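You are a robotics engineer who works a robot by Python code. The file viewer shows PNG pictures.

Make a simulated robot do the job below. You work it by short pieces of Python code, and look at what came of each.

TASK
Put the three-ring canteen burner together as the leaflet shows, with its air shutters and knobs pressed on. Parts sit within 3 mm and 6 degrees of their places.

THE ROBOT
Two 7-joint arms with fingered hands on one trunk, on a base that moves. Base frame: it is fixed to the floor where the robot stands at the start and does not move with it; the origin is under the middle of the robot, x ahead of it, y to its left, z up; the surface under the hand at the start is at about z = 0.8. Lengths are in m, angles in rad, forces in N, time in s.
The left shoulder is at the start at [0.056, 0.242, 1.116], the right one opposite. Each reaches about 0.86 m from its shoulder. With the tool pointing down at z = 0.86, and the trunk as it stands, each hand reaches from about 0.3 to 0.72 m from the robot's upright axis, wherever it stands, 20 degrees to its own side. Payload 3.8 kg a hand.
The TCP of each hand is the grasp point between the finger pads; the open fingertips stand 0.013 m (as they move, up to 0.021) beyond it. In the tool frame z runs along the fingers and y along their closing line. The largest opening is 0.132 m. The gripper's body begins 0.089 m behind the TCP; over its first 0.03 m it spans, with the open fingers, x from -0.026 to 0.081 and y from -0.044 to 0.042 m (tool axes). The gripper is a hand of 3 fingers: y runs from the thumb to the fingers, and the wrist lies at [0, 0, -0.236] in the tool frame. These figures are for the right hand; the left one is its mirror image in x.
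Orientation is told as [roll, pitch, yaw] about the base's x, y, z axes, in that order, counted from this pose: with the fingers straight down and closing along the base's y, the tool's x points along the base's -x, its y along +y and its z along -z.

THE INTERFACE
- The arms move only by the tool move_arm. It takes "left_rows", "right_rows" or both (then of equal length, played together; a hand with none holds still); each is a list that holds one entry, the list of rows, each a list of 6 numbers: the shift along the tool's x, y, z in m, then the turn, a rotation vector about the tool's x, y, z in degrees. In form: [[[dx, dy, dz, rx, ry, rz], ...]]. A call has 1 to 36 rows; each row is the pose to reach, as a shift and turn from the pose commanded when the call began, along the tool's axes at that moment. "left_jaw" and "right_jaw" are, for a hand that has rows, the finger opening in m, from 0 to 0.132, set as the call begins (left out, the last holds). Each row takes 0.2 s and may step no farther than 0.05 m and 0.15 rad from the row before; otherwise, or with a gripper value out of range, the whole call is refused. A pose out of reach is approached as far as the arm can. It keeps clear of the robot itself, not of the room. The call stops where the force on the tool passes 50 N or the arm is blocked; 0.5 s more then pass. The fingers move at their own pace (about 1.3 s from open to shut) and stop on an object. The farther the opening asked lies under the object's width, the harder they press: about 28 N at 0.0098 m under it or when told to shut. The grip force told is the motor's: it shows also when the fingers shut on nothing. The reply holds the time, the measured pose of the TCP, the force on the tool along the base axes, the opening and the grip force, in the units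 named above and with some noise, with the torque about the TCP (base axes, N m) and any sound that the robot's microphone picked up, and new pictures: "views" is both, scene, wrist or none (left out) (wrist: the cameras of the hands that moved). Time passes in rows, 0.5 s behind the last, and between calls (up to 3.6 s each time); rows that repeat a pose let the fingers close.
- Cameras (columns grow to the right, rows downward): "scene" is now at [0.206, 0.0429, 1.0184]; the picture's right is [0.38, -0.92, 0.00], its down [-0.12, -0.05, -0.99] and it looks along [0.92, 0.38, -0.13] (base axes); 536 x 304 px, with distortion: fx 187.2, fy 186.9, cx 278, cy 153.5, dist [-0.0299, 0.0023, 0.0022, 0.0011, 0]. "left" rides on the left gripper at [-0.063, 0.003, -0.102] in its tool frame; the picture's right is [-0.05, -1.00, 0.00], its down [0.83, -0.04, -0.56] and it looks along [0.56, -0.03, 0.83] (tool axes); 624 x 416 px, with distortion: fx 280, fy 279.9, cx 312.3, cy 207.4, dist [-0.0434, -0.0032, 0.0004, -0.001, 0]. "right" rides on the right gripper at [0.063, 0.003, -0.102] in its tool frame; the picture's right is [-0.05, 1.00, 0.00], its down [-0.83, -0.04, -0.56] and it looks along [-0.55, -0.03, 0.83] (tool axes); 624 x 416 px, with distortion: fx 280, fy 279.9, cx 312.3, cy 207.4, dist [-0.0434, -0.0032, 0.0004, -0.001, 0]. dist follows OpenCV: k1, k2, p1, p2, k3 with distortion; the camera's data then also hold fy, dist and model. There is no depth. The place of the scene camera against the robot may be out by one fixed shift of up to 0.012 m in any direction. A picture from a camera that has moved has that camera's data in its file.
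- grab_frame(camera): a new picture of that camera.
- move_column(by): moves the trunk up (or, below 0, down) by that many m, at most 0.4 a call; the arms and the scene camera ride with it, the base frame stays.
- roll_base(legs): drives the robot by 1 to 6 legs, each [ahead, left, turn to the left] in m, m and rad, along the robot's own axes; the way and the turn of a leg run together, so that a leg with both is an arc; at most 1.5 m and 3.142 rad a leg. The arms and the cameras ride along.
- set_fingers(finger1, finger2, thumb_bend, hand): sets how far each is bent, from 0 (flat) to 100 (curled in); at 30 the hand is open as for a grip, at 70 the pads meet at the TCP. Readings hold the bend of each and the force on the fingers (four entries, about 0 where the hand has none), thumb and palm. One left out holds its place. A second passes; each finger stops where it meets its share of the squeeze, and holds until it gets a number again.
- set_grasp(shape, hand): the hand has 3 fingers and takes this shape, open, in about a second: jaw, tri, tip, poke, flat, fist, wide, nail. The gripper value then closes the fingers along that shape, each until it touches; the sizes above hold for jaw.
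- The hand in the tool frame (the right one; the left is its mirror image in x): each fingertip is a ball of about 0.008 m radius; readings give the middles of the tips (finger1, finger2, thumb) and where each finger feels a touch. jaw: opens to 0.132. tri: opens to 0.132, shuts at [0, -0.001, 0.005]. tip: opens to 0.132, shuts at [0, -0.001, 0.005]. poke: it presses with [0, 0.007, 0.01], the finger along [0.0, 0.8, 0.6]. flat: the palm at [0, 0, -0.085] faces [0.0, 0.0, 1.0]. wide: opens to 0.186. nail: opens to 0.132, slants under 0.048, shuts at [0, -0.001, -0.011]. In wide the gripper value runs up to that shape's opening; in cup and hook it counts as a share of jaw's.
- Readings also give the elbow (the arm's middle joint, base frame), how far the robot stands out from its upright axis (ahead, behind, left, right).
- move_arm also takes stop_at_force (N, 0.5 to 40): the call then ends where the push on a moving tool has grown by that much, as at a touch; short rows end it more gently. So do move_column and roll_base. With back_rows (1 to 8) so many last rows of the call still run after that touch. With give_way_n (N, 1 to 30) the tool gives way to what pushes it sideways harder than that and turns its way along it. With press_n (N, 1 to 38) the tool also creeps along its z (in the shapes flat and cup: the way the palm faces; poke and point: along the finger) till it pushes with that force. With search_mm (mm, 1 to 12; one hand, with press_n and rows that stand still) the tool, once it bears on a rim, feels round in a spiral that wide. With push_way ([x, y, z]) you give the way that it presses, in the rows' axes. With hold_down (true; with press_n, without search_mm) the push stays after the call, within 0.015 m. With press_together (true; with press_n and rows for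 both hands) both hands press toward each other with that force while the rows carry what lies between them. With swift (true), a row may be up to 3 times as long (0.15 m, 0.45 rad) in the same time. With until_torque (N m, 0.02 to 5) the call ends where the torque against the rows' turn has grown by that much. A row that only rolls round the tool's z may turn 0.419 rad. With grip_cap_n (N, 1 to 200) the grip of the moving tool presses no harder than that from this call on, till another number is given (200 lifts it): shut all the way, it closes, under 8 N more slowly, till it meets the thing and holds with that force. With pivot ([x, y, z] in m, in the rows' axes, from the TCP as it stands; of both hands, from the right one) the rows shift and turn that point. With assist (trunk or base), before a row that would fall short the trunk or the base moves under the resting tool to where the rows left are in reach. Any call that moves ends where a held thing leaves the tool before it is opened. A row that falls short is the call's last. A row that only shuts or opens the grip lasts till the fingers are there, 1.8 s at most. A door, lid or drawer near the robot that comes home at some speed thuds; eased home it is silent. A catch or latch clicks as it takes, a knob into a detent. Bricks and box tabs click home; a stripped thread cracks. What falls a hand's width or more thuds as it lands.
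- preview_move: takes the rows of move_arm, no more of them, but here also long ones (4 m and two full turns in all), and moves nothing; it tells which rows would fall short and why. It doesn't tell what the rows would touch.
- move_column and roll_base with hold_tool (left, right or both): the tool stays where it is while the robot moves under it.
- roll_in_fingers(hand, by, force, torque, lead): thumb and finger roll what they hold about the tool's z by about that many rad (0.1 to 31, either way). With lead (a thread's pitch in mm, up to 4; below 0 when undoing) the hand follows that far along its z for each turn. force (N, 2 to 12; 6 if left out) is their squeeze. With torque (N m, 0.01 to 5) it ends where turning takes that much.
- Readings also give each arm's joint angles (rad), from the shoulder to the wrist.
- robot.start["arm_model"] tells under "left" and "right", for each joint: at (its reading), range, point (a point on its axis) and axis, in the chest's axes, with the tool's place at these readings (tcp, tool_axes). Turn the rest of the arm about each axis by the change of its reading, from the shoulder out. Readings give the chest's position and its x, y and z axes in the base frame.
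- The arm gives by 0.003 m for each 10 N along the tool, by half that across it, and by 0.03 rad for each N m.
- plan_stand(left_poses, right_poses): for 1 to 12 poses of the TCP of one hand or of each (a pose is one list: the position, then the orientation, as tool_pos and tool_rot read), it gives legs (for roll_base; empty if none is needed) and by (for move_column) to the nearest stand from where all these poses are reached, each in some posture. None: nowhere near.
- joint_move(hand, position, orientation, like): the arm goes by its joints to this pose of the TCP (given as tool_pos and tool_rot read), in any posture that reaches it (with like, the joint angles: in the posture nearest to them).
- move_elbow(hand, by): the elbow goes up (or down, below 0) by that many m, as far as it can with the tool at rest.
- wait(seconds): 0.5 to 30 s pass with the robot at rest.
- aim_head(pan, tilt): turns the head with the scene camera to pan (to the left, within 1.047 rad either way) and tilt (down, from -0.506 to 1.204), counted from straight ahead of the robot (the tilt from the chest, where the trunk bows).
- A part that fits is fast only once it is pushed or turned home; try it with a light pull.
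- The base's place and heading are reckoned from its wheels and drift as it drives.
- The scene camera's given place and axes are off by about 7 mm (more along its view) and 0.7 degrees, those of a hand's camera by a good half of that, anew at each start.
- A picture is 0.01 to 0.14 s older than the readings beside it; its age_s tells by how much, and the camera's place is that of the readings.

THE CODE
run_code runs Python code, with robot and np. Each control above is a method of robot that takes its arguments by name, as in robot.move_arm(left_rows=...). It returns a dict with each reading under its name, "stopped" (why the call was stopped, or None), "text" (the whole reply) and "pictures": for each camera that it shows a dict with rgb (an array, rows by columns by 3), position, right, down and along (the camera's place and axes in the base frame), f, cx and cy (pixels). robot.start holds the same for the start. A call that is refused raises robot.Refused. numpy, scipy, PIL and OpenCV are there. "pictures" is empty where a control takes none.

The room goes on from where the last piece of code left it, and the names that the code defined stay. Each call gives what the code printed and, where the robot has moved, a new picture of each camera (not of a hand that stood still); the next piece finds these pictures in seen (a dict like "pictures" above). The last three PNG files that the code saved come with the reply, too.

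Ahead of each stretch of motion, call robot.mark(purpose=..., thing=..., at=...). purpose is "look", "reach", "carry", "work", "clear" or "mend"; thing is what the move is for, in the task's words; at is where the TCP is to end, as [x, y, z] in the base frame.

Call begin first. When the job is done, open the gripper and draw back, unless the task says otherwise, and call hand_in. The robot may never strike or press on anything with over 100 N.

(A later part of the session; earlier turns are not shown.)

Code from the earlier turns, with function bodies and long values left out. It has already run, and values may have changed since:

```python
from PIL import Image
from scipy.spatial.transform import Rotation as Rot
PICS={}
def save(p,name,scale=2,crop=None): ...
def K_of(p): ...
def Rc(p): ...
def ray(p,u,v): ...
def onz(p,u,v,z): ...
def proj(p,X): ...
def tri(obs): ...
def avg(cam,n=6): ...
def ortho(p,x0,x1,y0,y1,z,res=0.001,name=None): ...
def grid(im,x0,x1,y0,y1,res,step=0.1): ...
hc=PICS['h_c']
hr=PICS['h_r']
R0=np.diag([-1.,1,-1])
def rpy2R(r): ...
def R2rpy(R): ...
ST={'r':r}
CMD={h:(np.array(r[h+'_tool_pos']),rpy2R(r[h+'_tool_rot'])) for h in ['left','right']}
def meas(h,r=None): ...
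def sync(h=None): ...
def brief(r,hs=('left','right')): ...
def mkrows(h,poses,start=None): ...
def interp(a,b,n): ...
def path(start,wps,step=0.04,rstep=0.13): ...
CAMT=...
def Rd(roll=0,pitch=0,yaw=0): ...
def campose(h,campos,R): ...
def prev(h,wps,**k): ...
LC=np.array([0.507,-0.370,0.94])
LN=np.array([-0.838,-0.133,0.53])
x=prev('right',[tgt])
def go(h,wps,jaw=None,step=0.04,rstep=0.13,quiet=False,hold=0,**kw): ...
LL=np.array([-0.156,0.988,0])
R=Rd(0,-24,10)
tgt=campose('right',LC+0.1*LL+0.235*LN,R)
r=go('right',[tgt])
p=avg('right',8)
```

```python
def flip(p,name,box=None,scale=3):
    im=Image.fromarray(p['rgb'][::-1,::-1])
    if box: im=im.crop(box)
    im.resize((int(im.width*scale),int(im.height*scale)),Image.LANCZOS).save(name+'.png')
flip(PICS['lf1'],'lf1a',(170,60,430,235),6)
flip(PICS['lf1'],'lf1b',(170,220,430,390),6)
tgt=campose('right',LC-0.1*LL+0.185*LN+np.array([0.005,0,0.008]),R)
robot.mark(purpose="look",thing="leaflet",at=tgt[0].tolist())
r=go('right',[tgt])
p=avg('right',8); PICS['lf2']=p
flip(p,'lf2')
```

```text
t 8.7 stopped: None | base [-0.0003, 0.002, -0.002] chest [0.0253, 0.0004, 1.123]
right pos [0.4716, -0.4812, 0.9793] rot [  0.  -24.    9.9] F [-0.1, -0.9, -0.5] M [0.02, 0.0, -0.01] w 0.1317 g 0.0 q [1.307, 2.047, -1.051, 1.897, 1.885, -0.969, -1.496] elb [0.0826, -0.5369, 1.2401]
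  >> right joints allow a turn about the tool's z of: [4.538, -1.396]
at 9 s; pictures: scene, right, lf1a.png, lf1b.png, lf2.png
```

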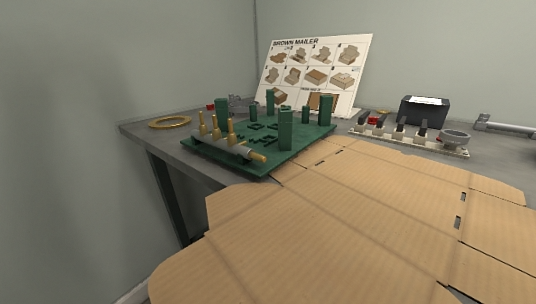

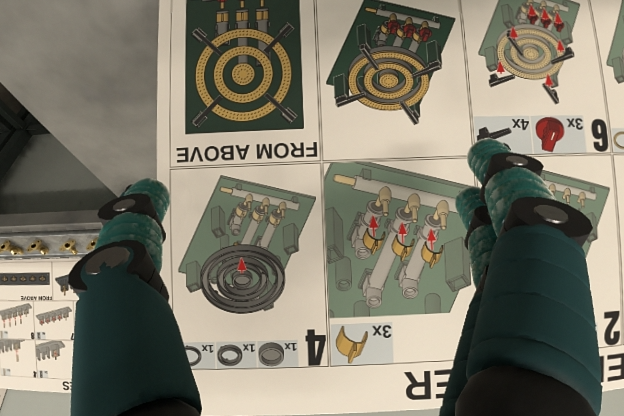

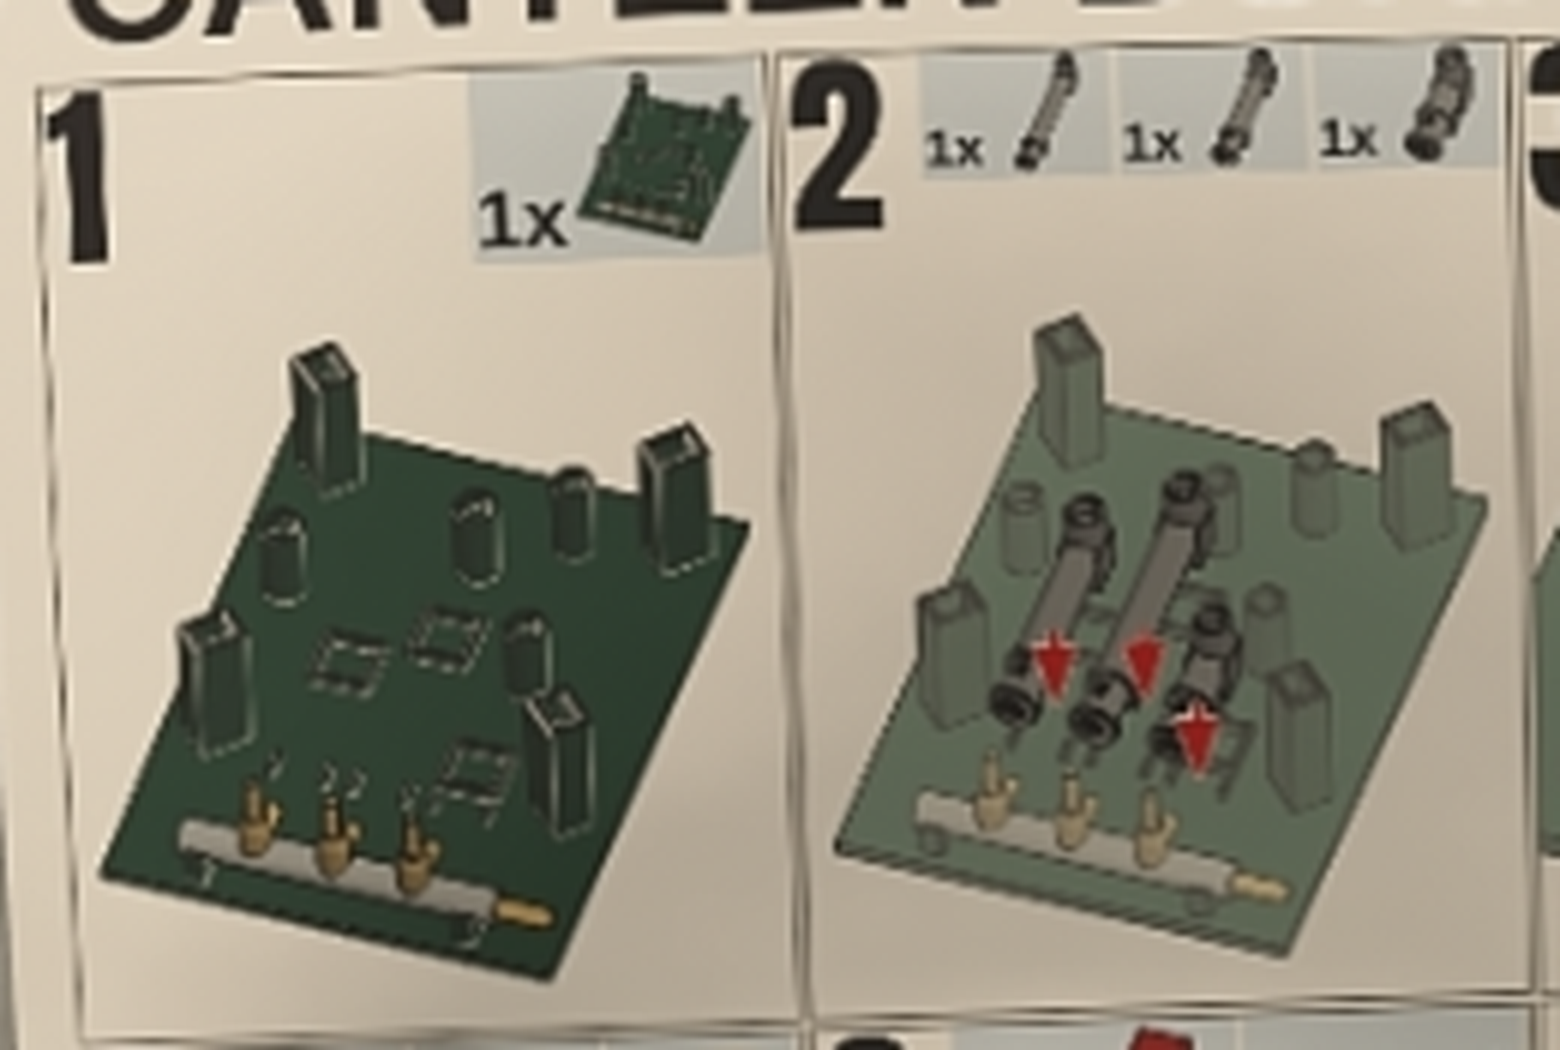

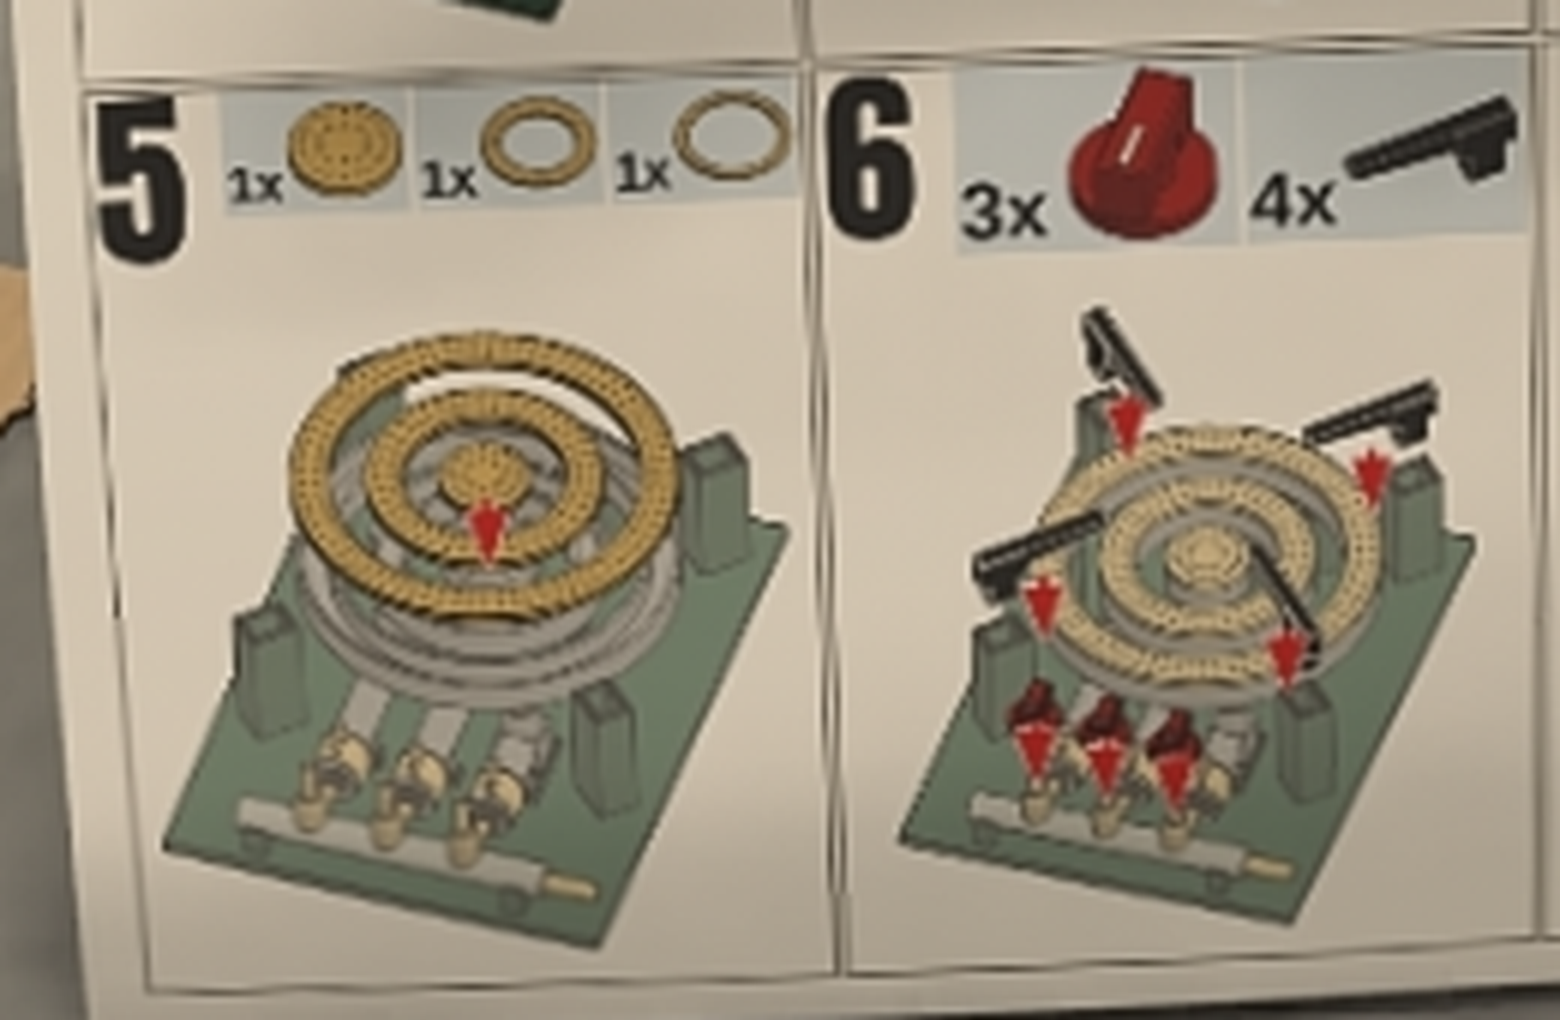

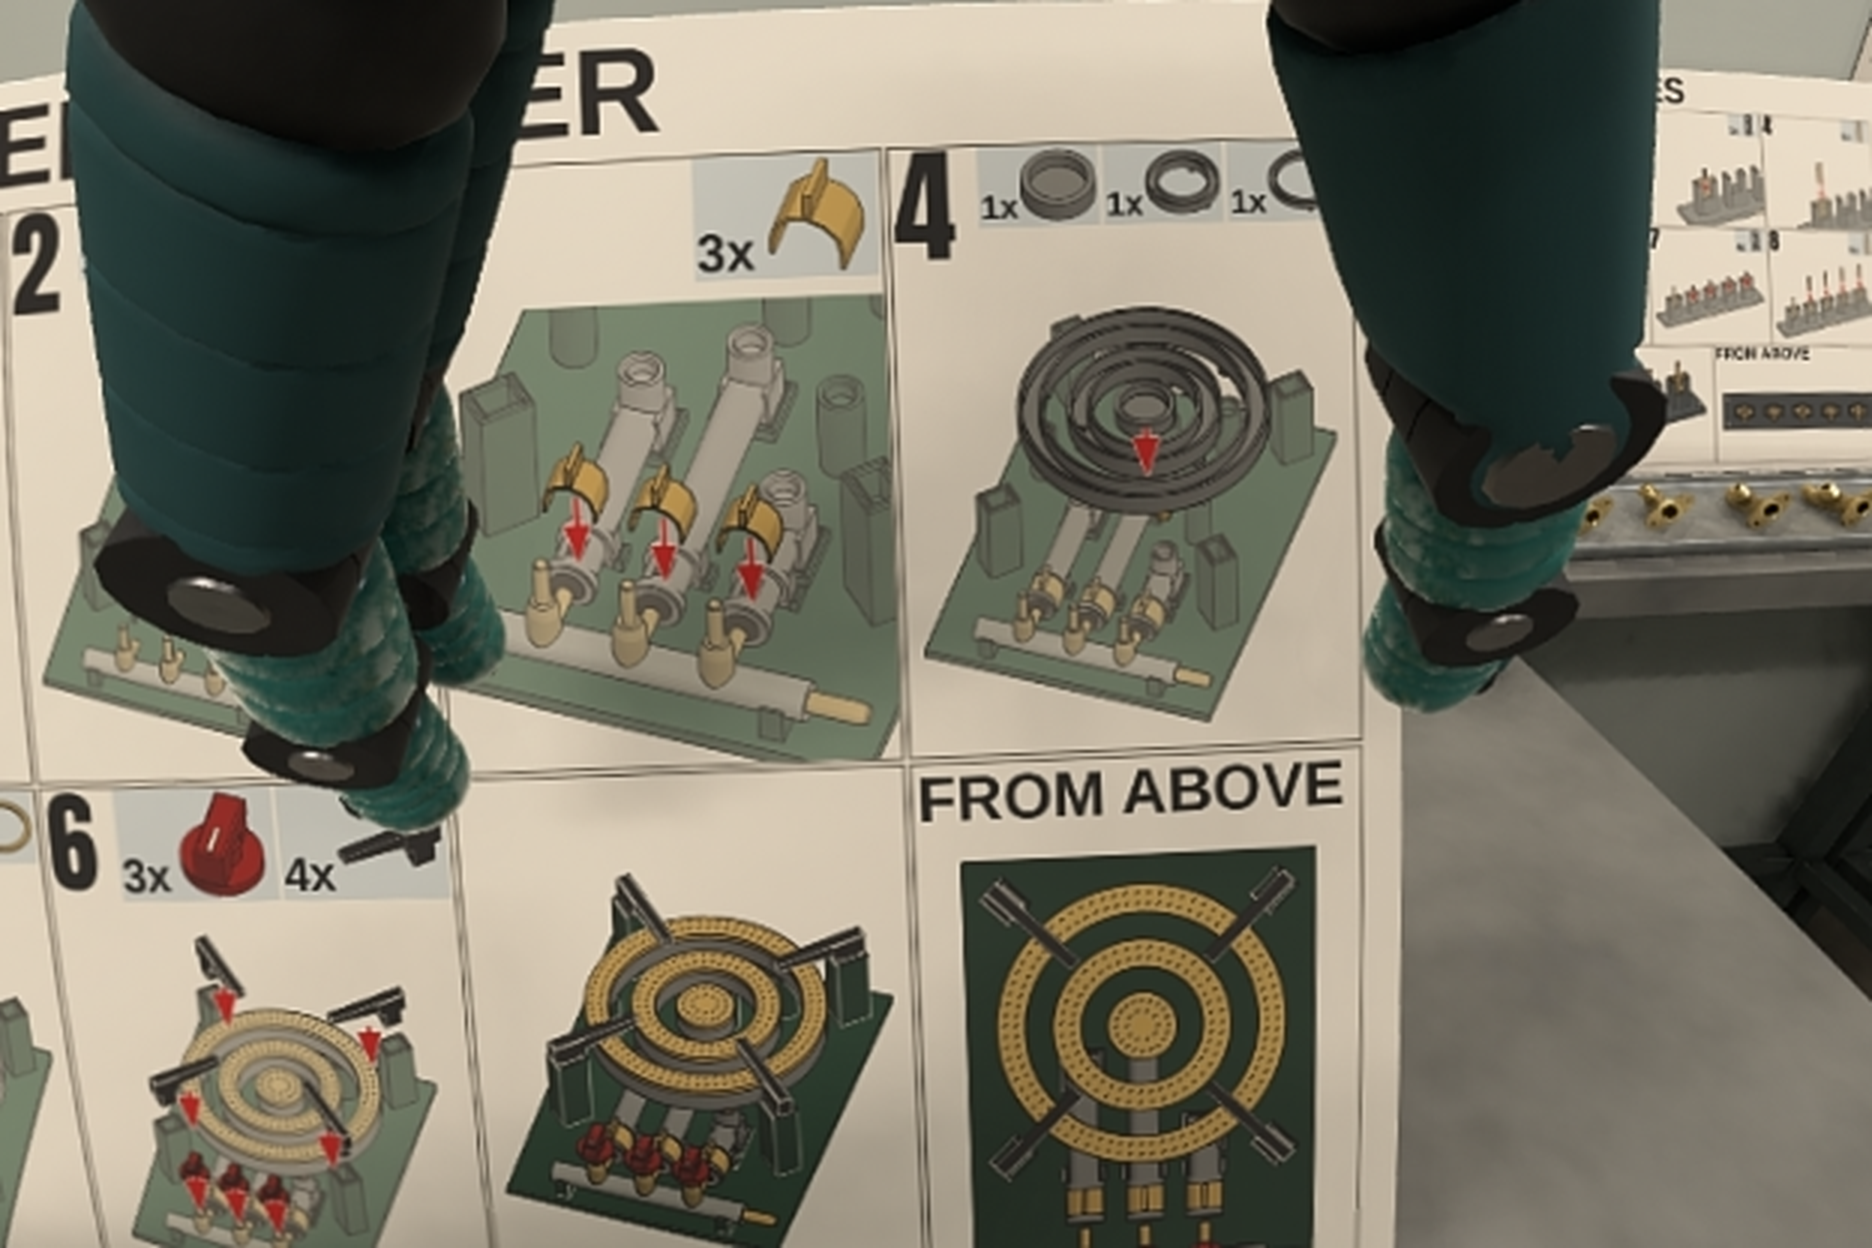

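```python
flip(PICS['lf2'],'lf2a',(155,45,305,255),7)
flip(PICS['lf2'],'lf2b',(300,45,455,245),7)
flip(PICS['lf2'],'lf2c',(160,275,460,416),6)
```

```text
at 9 s; pictures: lf2a.png, lf2b.png, lf2c.png
```

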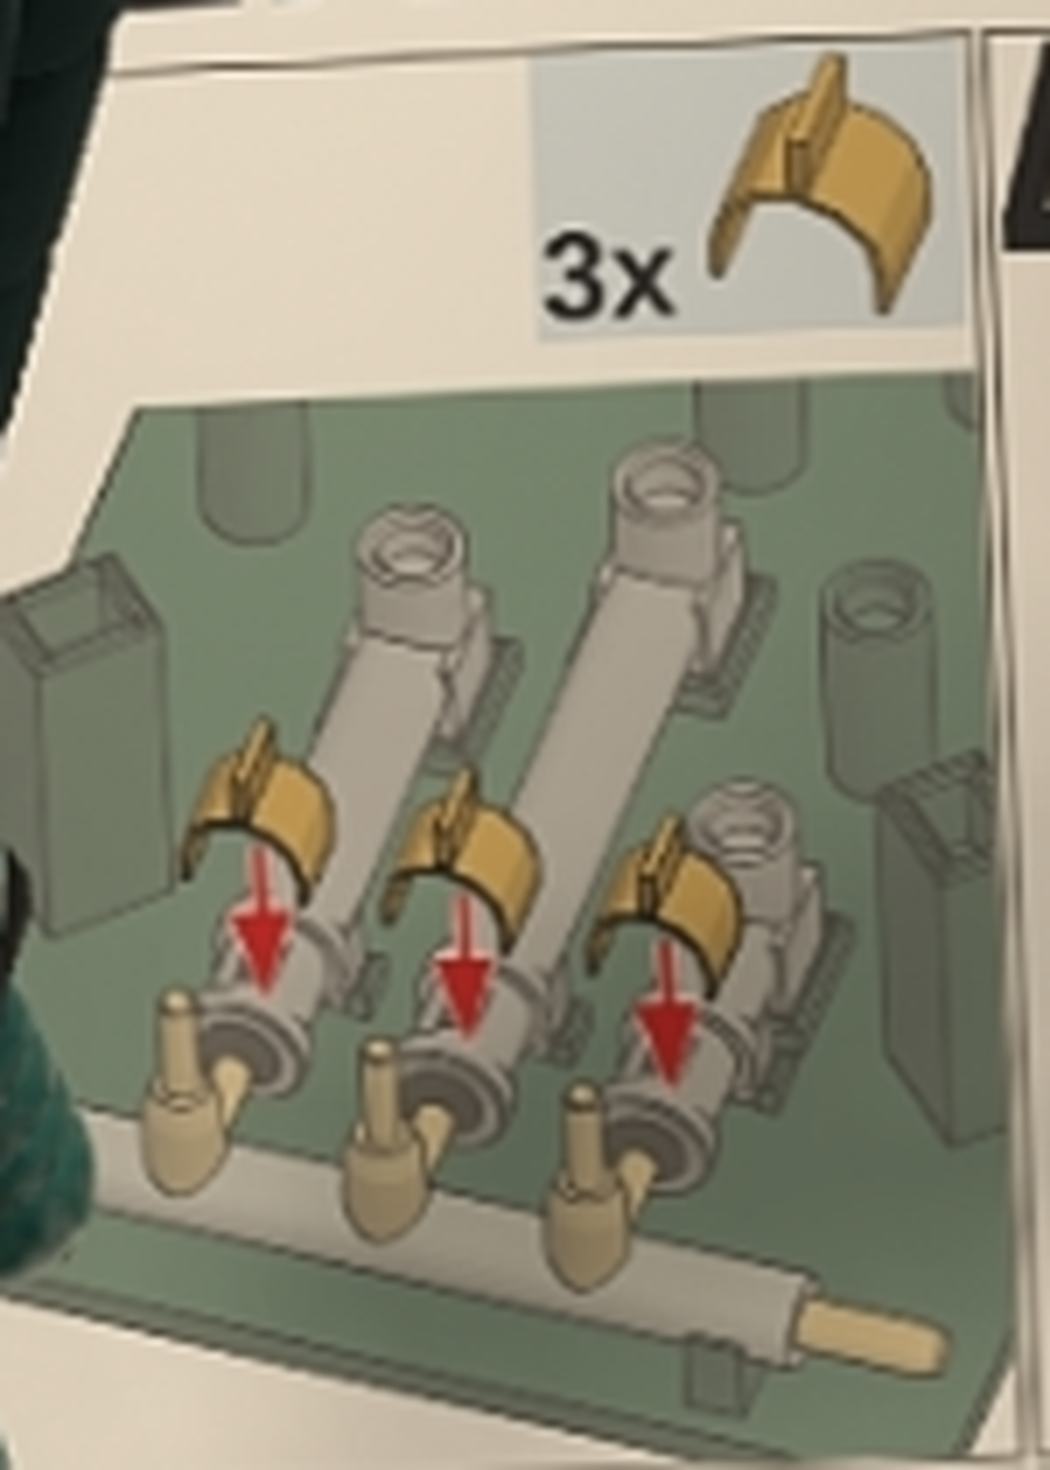

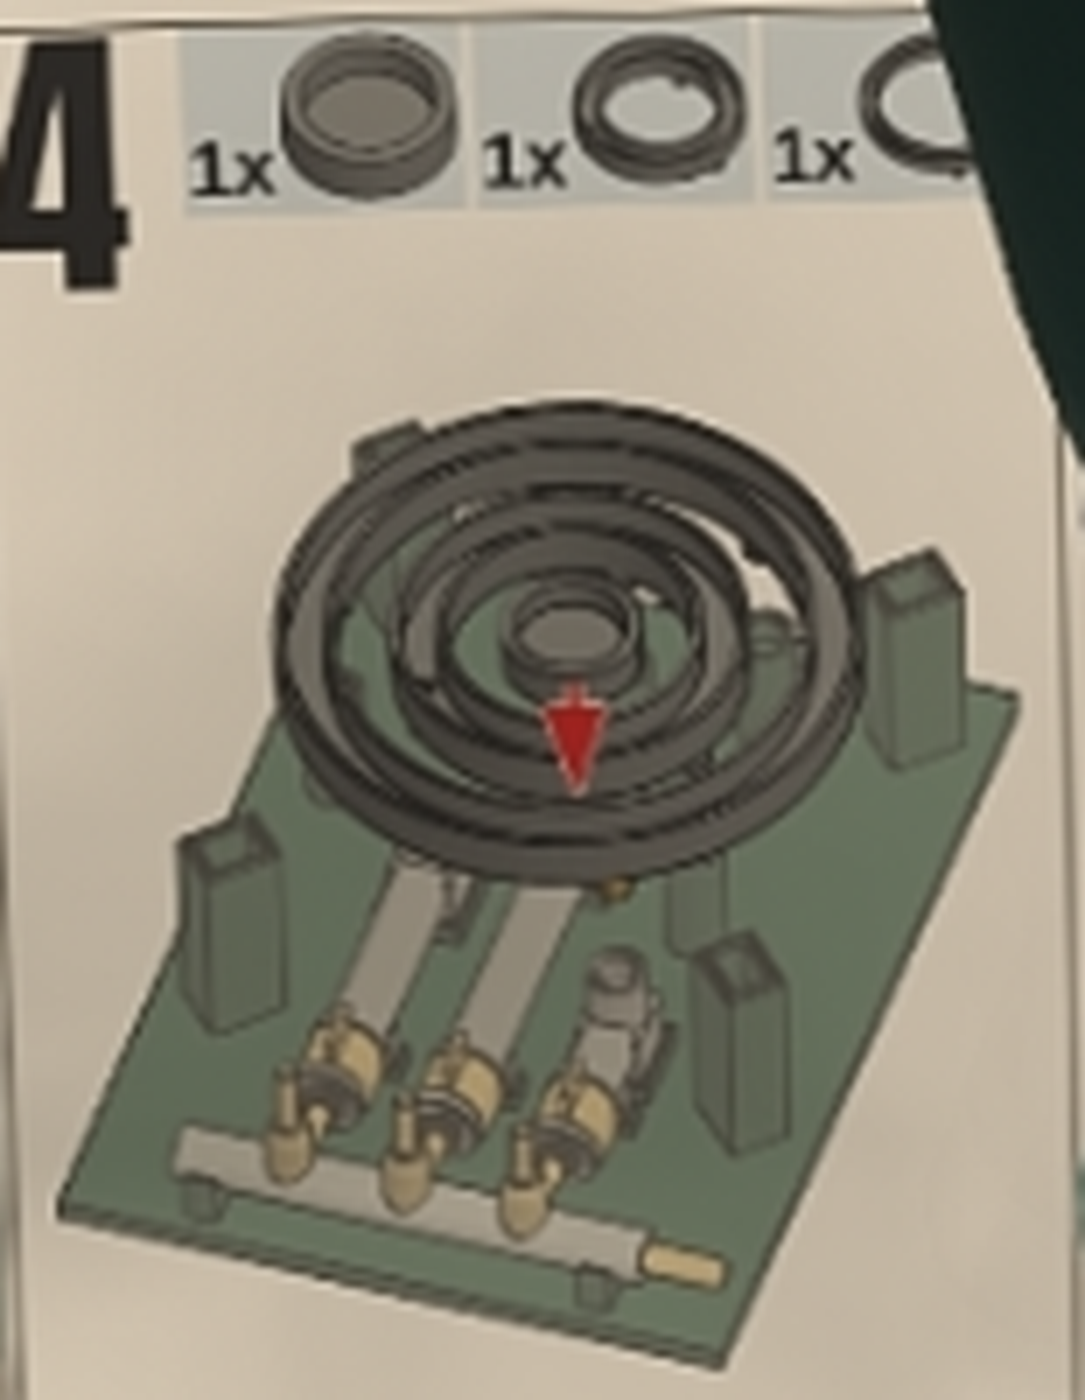

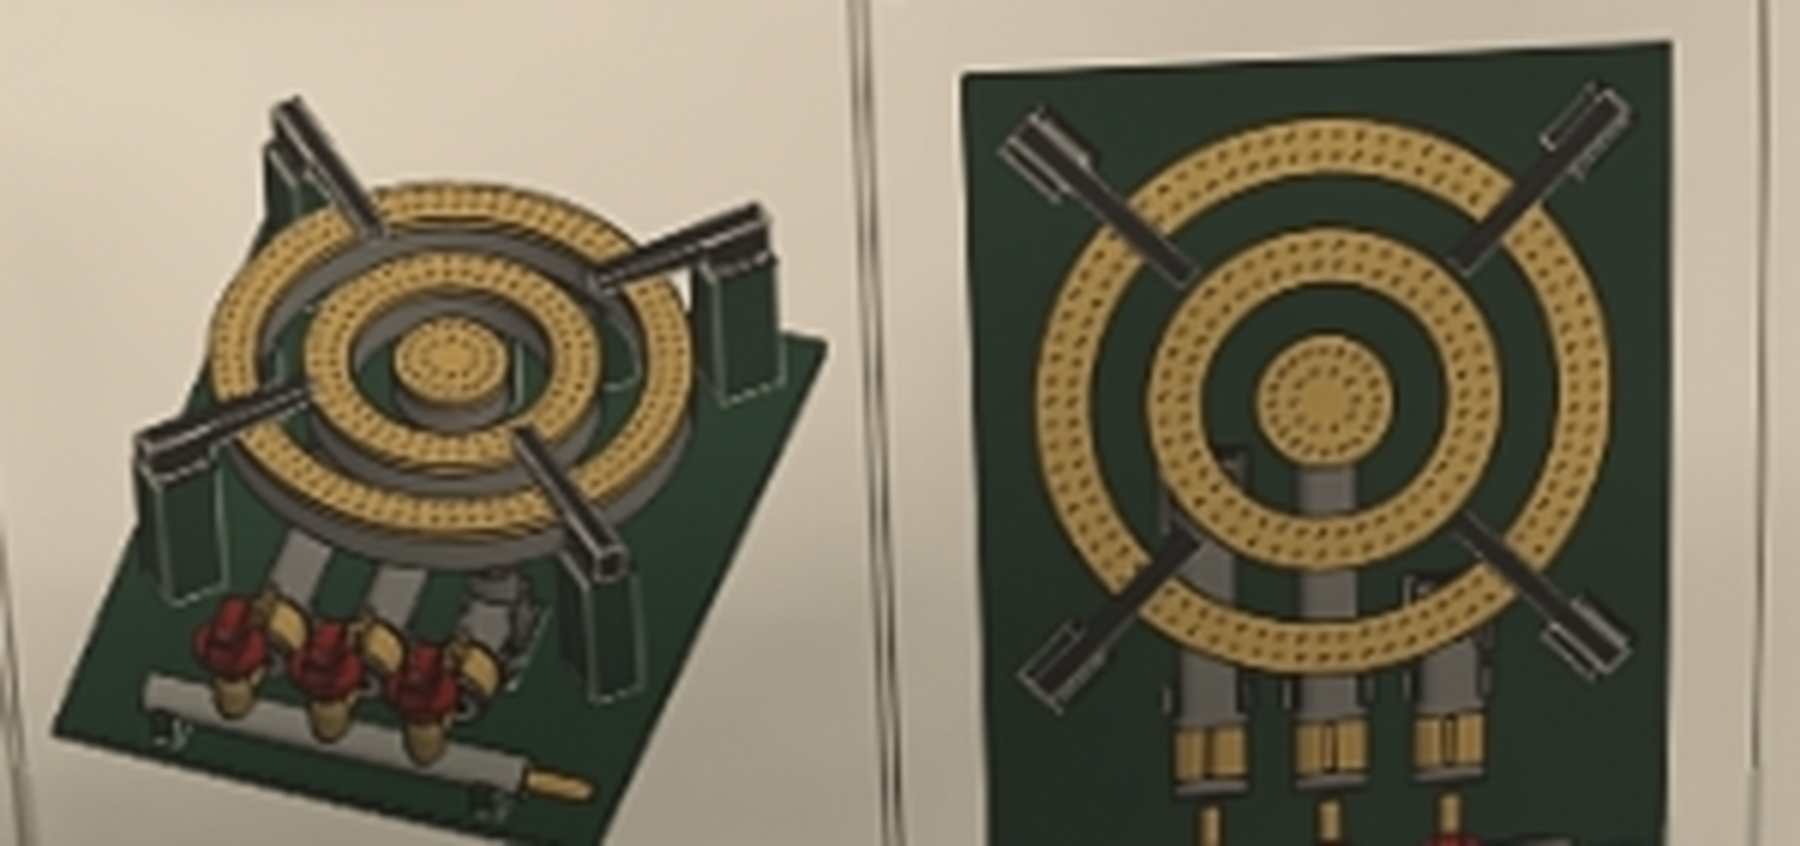

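```python
flip(PICS['lf1'],'lf1c',(535,300,624,375),14)
flip(PICS['lf1'],'lf1d',(425,290,535,360),12)
flip(PICS['lf2'],'lf2d',(20,255,160,416),8)
```

```text
at 9 s; pictures: lf1c.png, lf1d.png, lf2d.png
```

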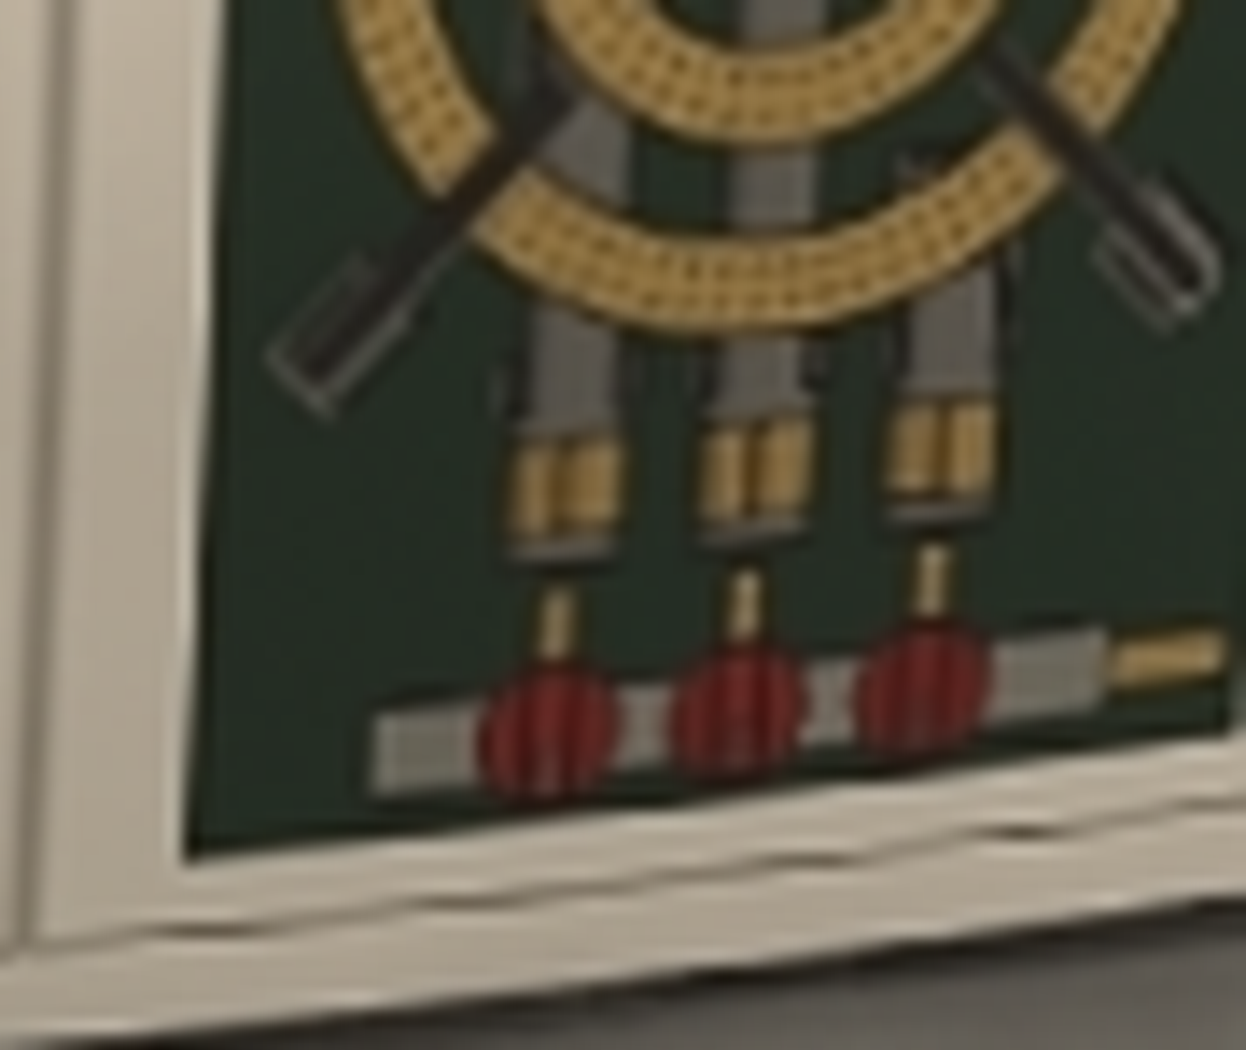

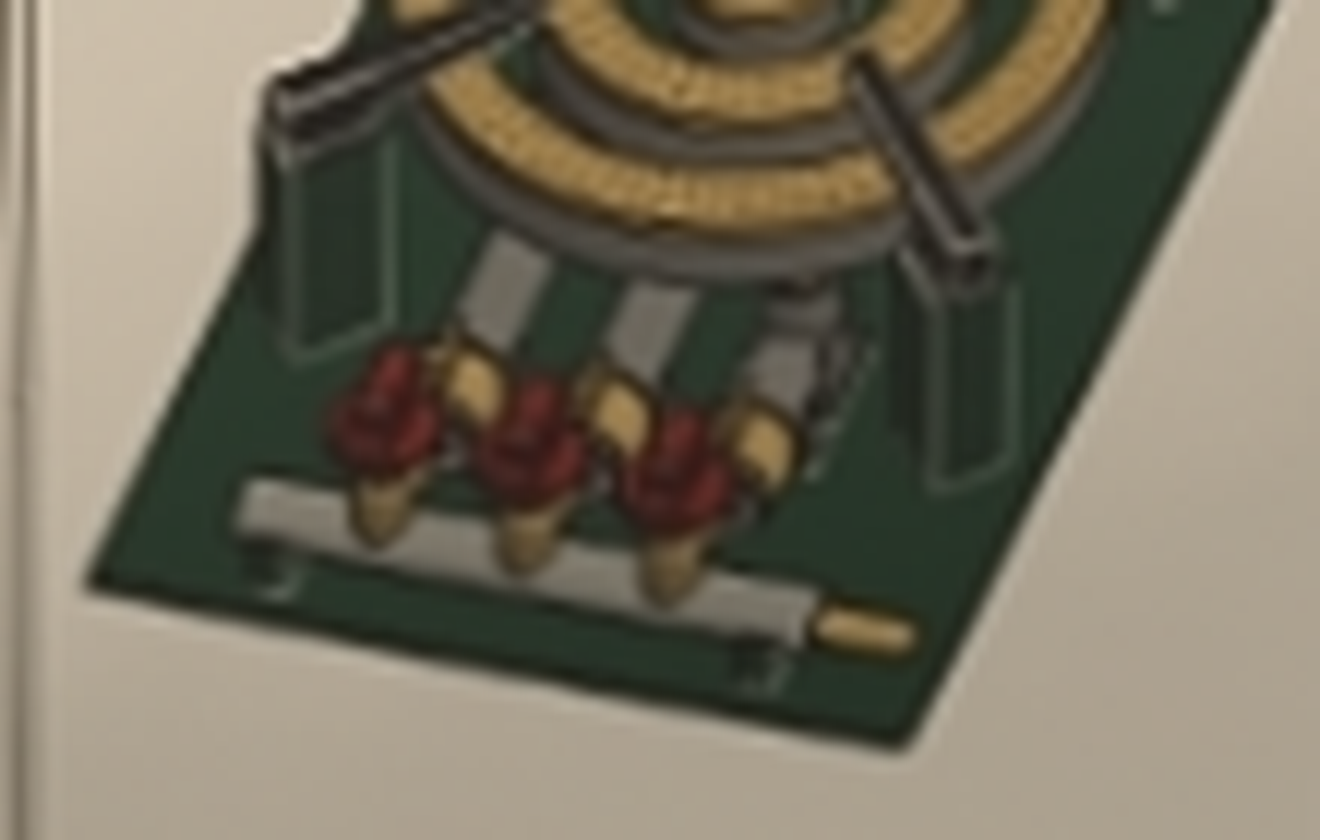

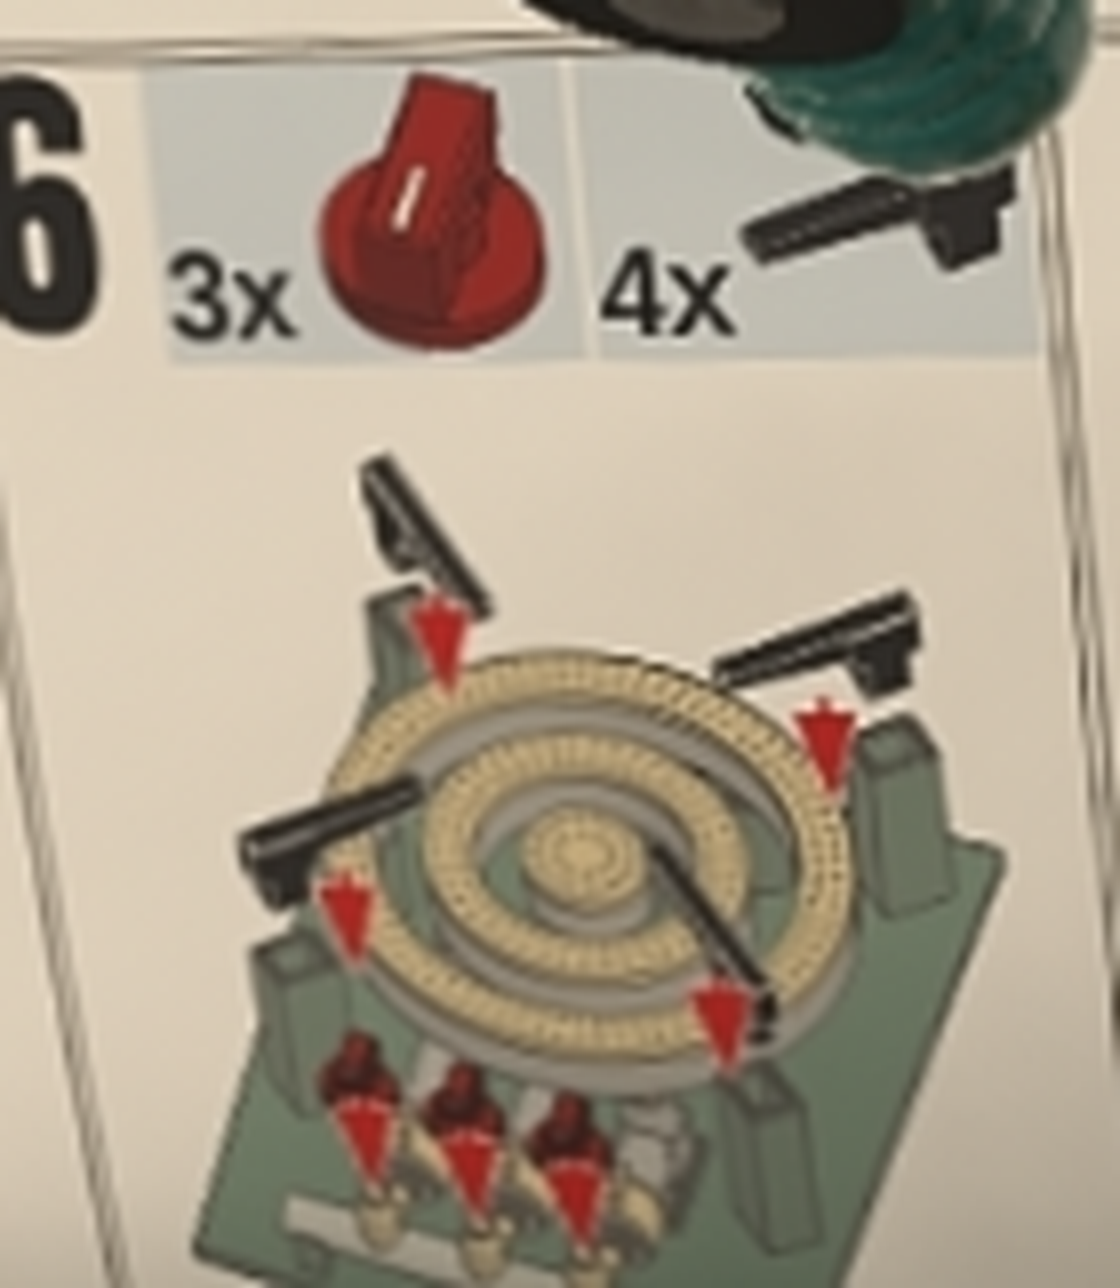

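```python
AM=robot.start['arm_model']
def chest(r=None):
    r=r or ST['r']; return np.array(r['chest position']),np.array(r['chest axes']).T
def fk(h,q,ch=None):
    m=AM[h]; cp,cR=ch or chest()
    T=np.eye(4); pts=[];axs=[]
    for i in range(7):
        a=np.array(m['axis'][i]);a/=np.linalg.norm(a);p=np.array(m['point'][i])
        pts.append(T[:3,:3]@p+T[:3,3]);axs.append(T[:3,:3]@a)
        Rr=Rot.from_rotvec(a*(q[i]-m['at'][i])).as_matrix();Ti=np.eye(4);Ti[:3,:3]=Rr;Ti[:3,3]=p-Rr@p
        T=T@Ti
    p=T[:3,:3]@np.array(m['tcp'])+T[:3,3];R=T[:3,:3]@np.array(m['tool_axes']).T
    return cp+cR@p,cR@R,np.array(pts)@cR.T+cp,np.array(axs)@cR.T
for h in ['left','right']:
    p,R_,pts,ax=fk(h,ST['r'][h+'_joint angles']);print(h,p,np.degrees(R2rpy(R_)),'\n',pts.round(3))
print(ST['r']['text'])
for nm,h,pose in [('longtube','right',[1.0,-0.03,0.82,0,0,1.7]),('shutter','right',[1.03,-0.22,0.82,0,0,0.15]),('medtube','right',[1.0,-0.40,0.82,0,0,1.7]),('ring','right',[0.75,-0.16,0.84,0,0,1.7]),('cap','left',[0.96,0.32,0.81,0,0,3.14]),('base','left',[0.5,0.47,0.87,0,0,3.14]),('knob','left',[0.52,0.85,0.82,0,0,3.14]),('baseR','right',[0.5,0.47,0.87,0,0,0.15])]:
    try:
        x=robot.plan_stand(**{h+'_poses':[pose]}); print(nm,x['text'])
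    except Exception as e: print(nm,e)
```

```text
left [0.27810524 0.34061632 1.12137544] [-0.07483416 -0.04812867  0.11574305] 
 [[0.044 0.174 1.116]
 [0.057 0.242 1.115]
 [0.068 0.335 1.138]
 [0.114 0.545 1.213]
 [0.176 0.493 1.271]
 [0.278 0.341 1.358]
 [0.278 0.341 1.303]]
right [ 0.47131766 -0.47992022  0.97958716] [  0.05897701 -23.90916627   9.97510633] 
 [[ 0.044 -0.174  1.116]
 [ 0.068 -0.238  1.122]
 [ 0.064 -0.328  1.159]
 [ 0.084 -0.539  1.241]
 [ 0.184 -0.544  1.233]
 [ 0.377 -0.497  1.196]
 [ 0.399 -0.493  1.145]]
time_s: 8.7
left_tool_pos: [0.2783, 0.3405, 1.121]
left_tool_rot: [-0.002, -0.002, 0.001]
left_wrist_force: [-0.3, -0.4, 0.0]
left_moment: [-0.02, -0.01, -0.04]
left_width: 0.132
left_grip_force: 0.0
left_shape: jaw
left_bend: [30.0, 30.0, 30.0]
left_finger forces: [0.0, 0.0, 0.1, 0.0, 0.1, 0.0]
left_fingertips: [[-0.0123, 0.0742, 0.0051], [0.0123, 0.0746, 0.0049], [0.0, -0.075, 0.0047]]
left_joint angles: [0.642, 1.833, 0.52, 2.169, -0.869, 2.012, -0.586]
left_elbow: [0.1159, 0.5443, 1.2134]
right_tool_pos: [0.4716, -0.4812, 0.9793]
right_tool_rot: [0.0, -0.419, 0.172]
right_wrist_force: [-0.1, -0.9, -0.5]
right_moment: [0.02, 0.0, -0.01]
right_width: 0.1317
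right_grip_force: 0.0
right_shape: jaw
right_bend: [30.0, 30.0, 30.0]
right_finger forces: [0.0, 0.1, 0.1, 0.0, 0.0, 0.0]
right_fingertips: [[0.0116, 0.0739, 0.0047], [-0.0116, 0.0741, 0.005], [-0.0004, -0.0746, 0.0045]]
right_joint angles: [1.307, 2.047, -1.051, 1.897, 1.885, -0.969, -1.496]
right_elbow: [0.0826, -0.5369, 1.2401]
right joints allow a turn about the tool's z of: [4.538, -1.396]
trunk travel left (down, up): [-0.421, 0.06]
robot x, y, heading: [-0.0003, 0.002, -0.002]
stands out: [0.499, 0.28, 0.615, 0.609]
chest position: [0.0253, 0.0004, 1.123]
chest axes: [[0.9345, -0.0001, -0.3559], [0.0, 1.0, -0.0002], [0.3559, 0.0002, 0.9345]]
head pan, tilt: [0.799, 0.45]
longtube legs: [[0.3, -0.225, 0.0], [0.0, 0.0, 1.047]]
by: 0.0
shutter legs: [[0.3, -0.225, 0.0], [0.0, 0.0, 1.047]]
by: 0.0
medtube legs: [[0.3, -0.225, 0.0], [0.0, 0.0, 1.047]]
by: 0.0
ring legs: [[0.225, -0.075, 0.0]]
by: 0.0
cap legs: [[0.15, 0.3, 0.0], [0.0, 0.0, -1.047]]
by: 0.0
base legs: []
by: 0.0
knob legs: [[0.075, 0.3, 0.0]]
by: 0.0
baseR legs: [[0.15, 0.3, 0.0]]
by: 0.0
at 9 s; pictures: scene
```

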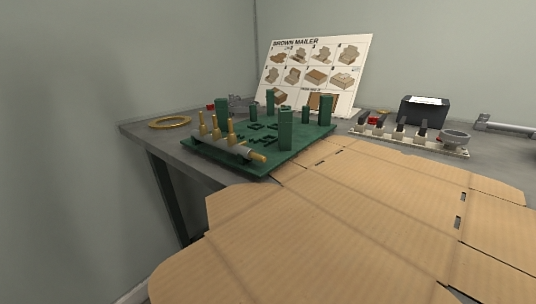

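```python
p=avg('left',6); save(p,'l0',2.5)
print(onz(p,378,165,0.0),onz(p,378,165,0.2),onz(p,378,165,0.4), onz(p,420,163,0.8),onz(p,440,205,0.8),onz(p,440,205,0.6))
for uv in [(172,90),(270,350),(0,120),(330,68),(624,45)]: print(uv,onz(p,*uv,0.0),onz(p,*uv,0.808))
```

```text
[-2.11706426e-01 -3.19743261e-03 -2.22044605e-16] [-0.1213849   0.05342412  0.2       ] [-0.03106338  0.11004568  0.4       ] [0.15724137 0.15399444 0.8       ] [0.07718133 0.09488254 0.8       ] [-0.0473549  -0.02242249  0.6       ]
(172, 90) [ 8.39982827e-02  9.11852879e-01 -2.22044605e-16] [0.2535658  0.53615608 0.808     ]
(270, 350) [-1.87182352  0.56446324  0.        ] [-0.41031354  0.41823899  0.808     ]
(0, 120) [-0.06245634  1.76137334  0.        ] [0.2038536  0.82451521 0.808     ]
(330, 68) [0.1972307  0.26292818 0.        ] [0.29200113 0.31588668 0.808     ]
(624, 45) [ 0.39201837 -0.93283994  0.        ] [ 0.35811938 -0.09000191  0.808     ]
at 9 s; pictures: l0.png
```

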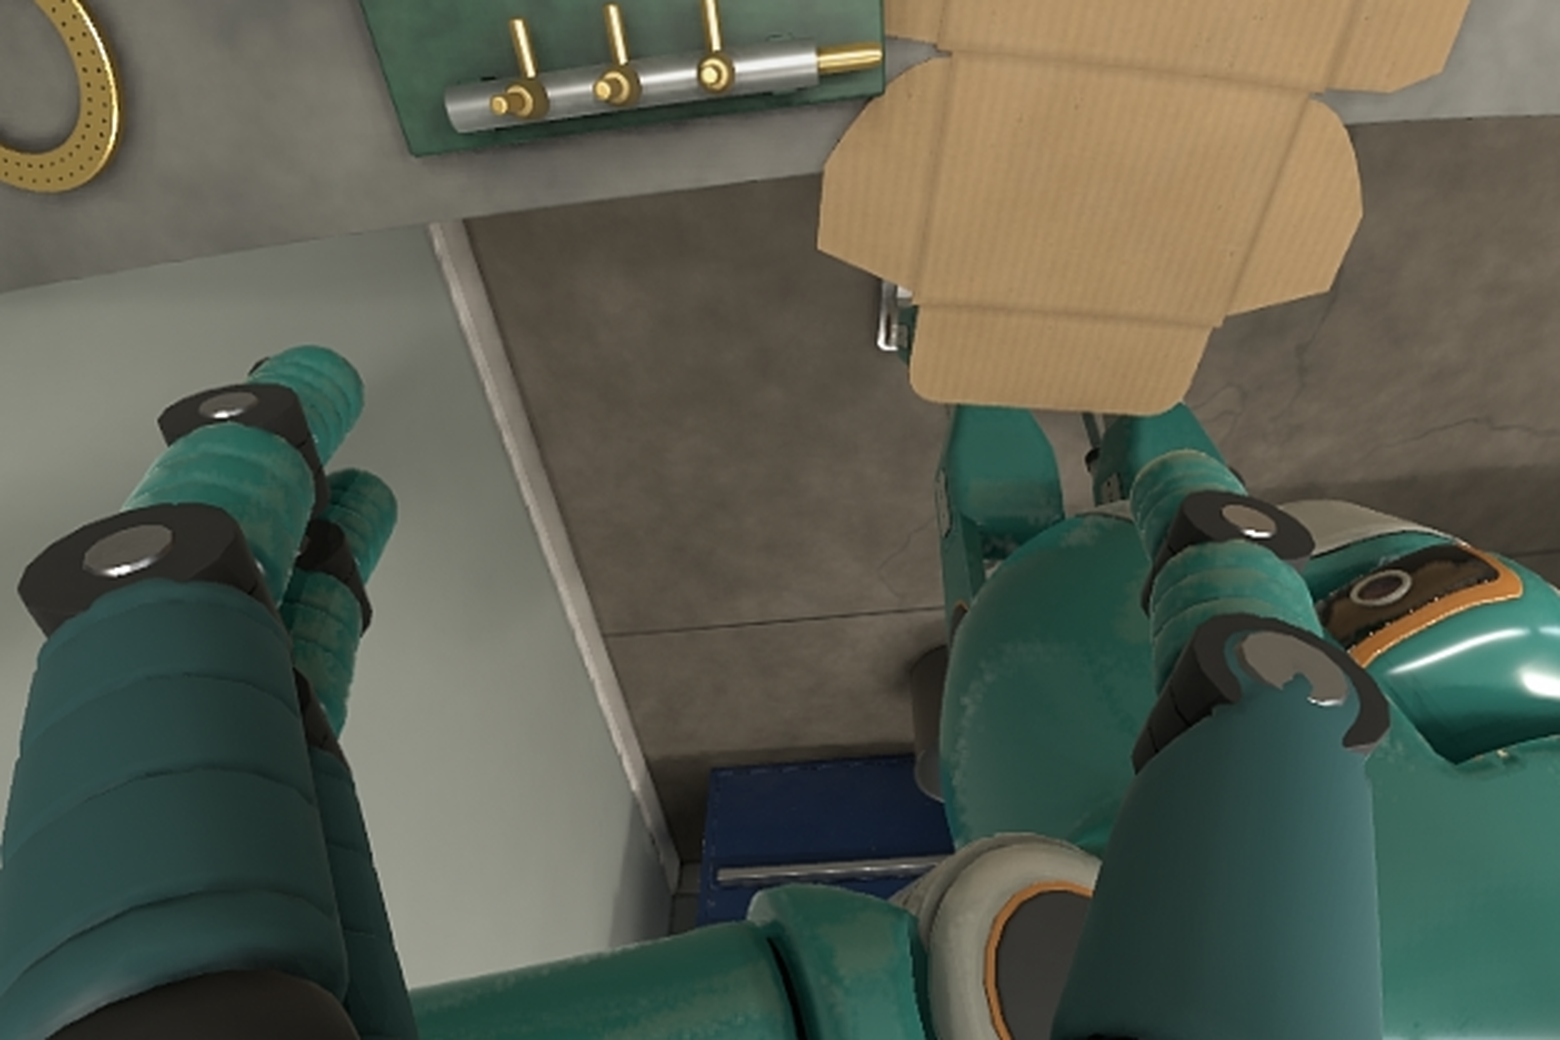

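```python
def resample(start,wps,n):
    # n poses along polyline, with a combined (distance, angle) metric
    P=[start]+[(np.array(w[0],float),w[1]) for w in wps]
    L=[max(np.linalg.norm(b[0]-a[0])/0.045,Rot.from_matrix(a[1].T@b[1]).magnitude()/0.14,1e-6) for a,b in zip(P[:-1],P[1:])]
    C=np.r_[0,np.cumsum(L)];out=[]
    for s in np.arange(1,n+1)/n*C[-1]:
        i=min(np.searchsorted(C,s-1e-9)-1,len(L)-1);i=max(i,0);t=(s-C[i])/L[i];a,b=P[i],P[i+1]
        rv=Rot.from_matrix(a[1].T@b[1]).as_rotvec()
        out.append((a[0]+(b[0]-a[0])*t,a[1]@Rot.from_rotvec(rv*t).as_matrix()))
    return out
def plen(start,wps):
    P=[start]+[(np.array(w[0],float),w[1]) for w in wps]
    return sum(max(np.linalg.norm(b[0]-a[0])/0.045,Rot.from_matrix(a[1].T@b[1]).magnitude()/0.14) for a,b in zip(P[:-1],P[1:]))
def go2(L=None,Rr=None,ljaw=None,rjaw=None,n=None,preview=False,quiet=False,**kw):
    W={h:w for h,w in (('left',L),('right',Rr)) if w}
    n=max(n or 0,int(np.ceil(max(plen(CMD[h],w) for h,w in W.items()))),1)
    PS={h:resample(CMD[h],w,n) for h,w in W.items()}
    a={h+'_rows':[mkrows(h,ps)] for h,ps in PS.items()}
    if preview:
        x=robot.preview_move(**a);print(n,'rows:',x['text'][:1200]);return x
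    if ljaw is not None:a['left_jaw']=ljaw
    if rjaw is not None:a['right_jaw']=rjaw
    r=robot.move_arm(**a,**kw);ST['r']=r
    for h,ps in PS.items():
        CMD[h]=ps[-1];mp,mR=meas(h)
        if r['stopped'] or np.linalg.norm(mp-ps[-1][0])>0.006 or Rot.from_matrix(mR.T@ps[-1][1]).magnitude()>0.03:
            print('!! resync',h,np.round(mp-ps[-1][0],4));sync(h)
    if not quiet: brief(r,list(W))
    return r
def snap(cam,name,n=5,show=2.5,flipit=False):
    rs=[robot.grab_frame(camera=cam) for _ in range(n+1)][1:]
    ps=[q['pictures'][cam] for q in rs]
    p=dict(ps[-1]); p['rgb']=np.clip(np.mean([q['rgb'].astype(float) for q in ps],0)+.5,0,255).astype(np.uint8)
    for k in ['position','right','down','along']: p[k]=np.mean([q[k] for q in ps],0)
    p['cam']=cam;p['base']=ST['r']['robot x, y, heading'];p['read']={k:v for k,v in ST['r'].items() if k!='pictures'}
    PICS[name]=p
    if show: save(p,name,show)
    return p
for k,c in [('r0','right'),('lf1','right'),('lf2','right'),('l0','left')]: PICS[k]['cam']=c
x=robot.grab_frame(camera='left'); print(x['text'], [k for k in x])
Lw=[([0.37,0.45,1.10],Rd(0,0,95)),([0.47,0.55,1.07],Rd(0,0,189))]
Rw=[([0.45,-0.44,1.12],Rd(0,-28,10)),([0.58,-0.33,1.22],Rd(0,-25,0))]
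x=go2(Lw,Rw,preview=True)
```

```text
taken ['stopped', 'text', 'taken', 'pictures']
24 rows: left hand would fall short: row 23, 24 (row 23: joint 7 at its end (1 is at the shoulder); short by 0.004 m and 1.676 rad; another posture of the arm reaches the last pose; with assist the robot looks for a place from which the rows are in reach)
left fingertips at the last pose, as now bent (base frame): [[0.469, 0.475, 1.065], [0.493, 0.479, 1.065], [0.458, 0.624, 1.066]]
right fingertips at the last pose, as now bent (base frame): [[0.571, -0.256, 1.211], [0.593, -0.256, 1.221], [0.582, -0.405, 1.217]]
at 9 s; pictures: scene
```

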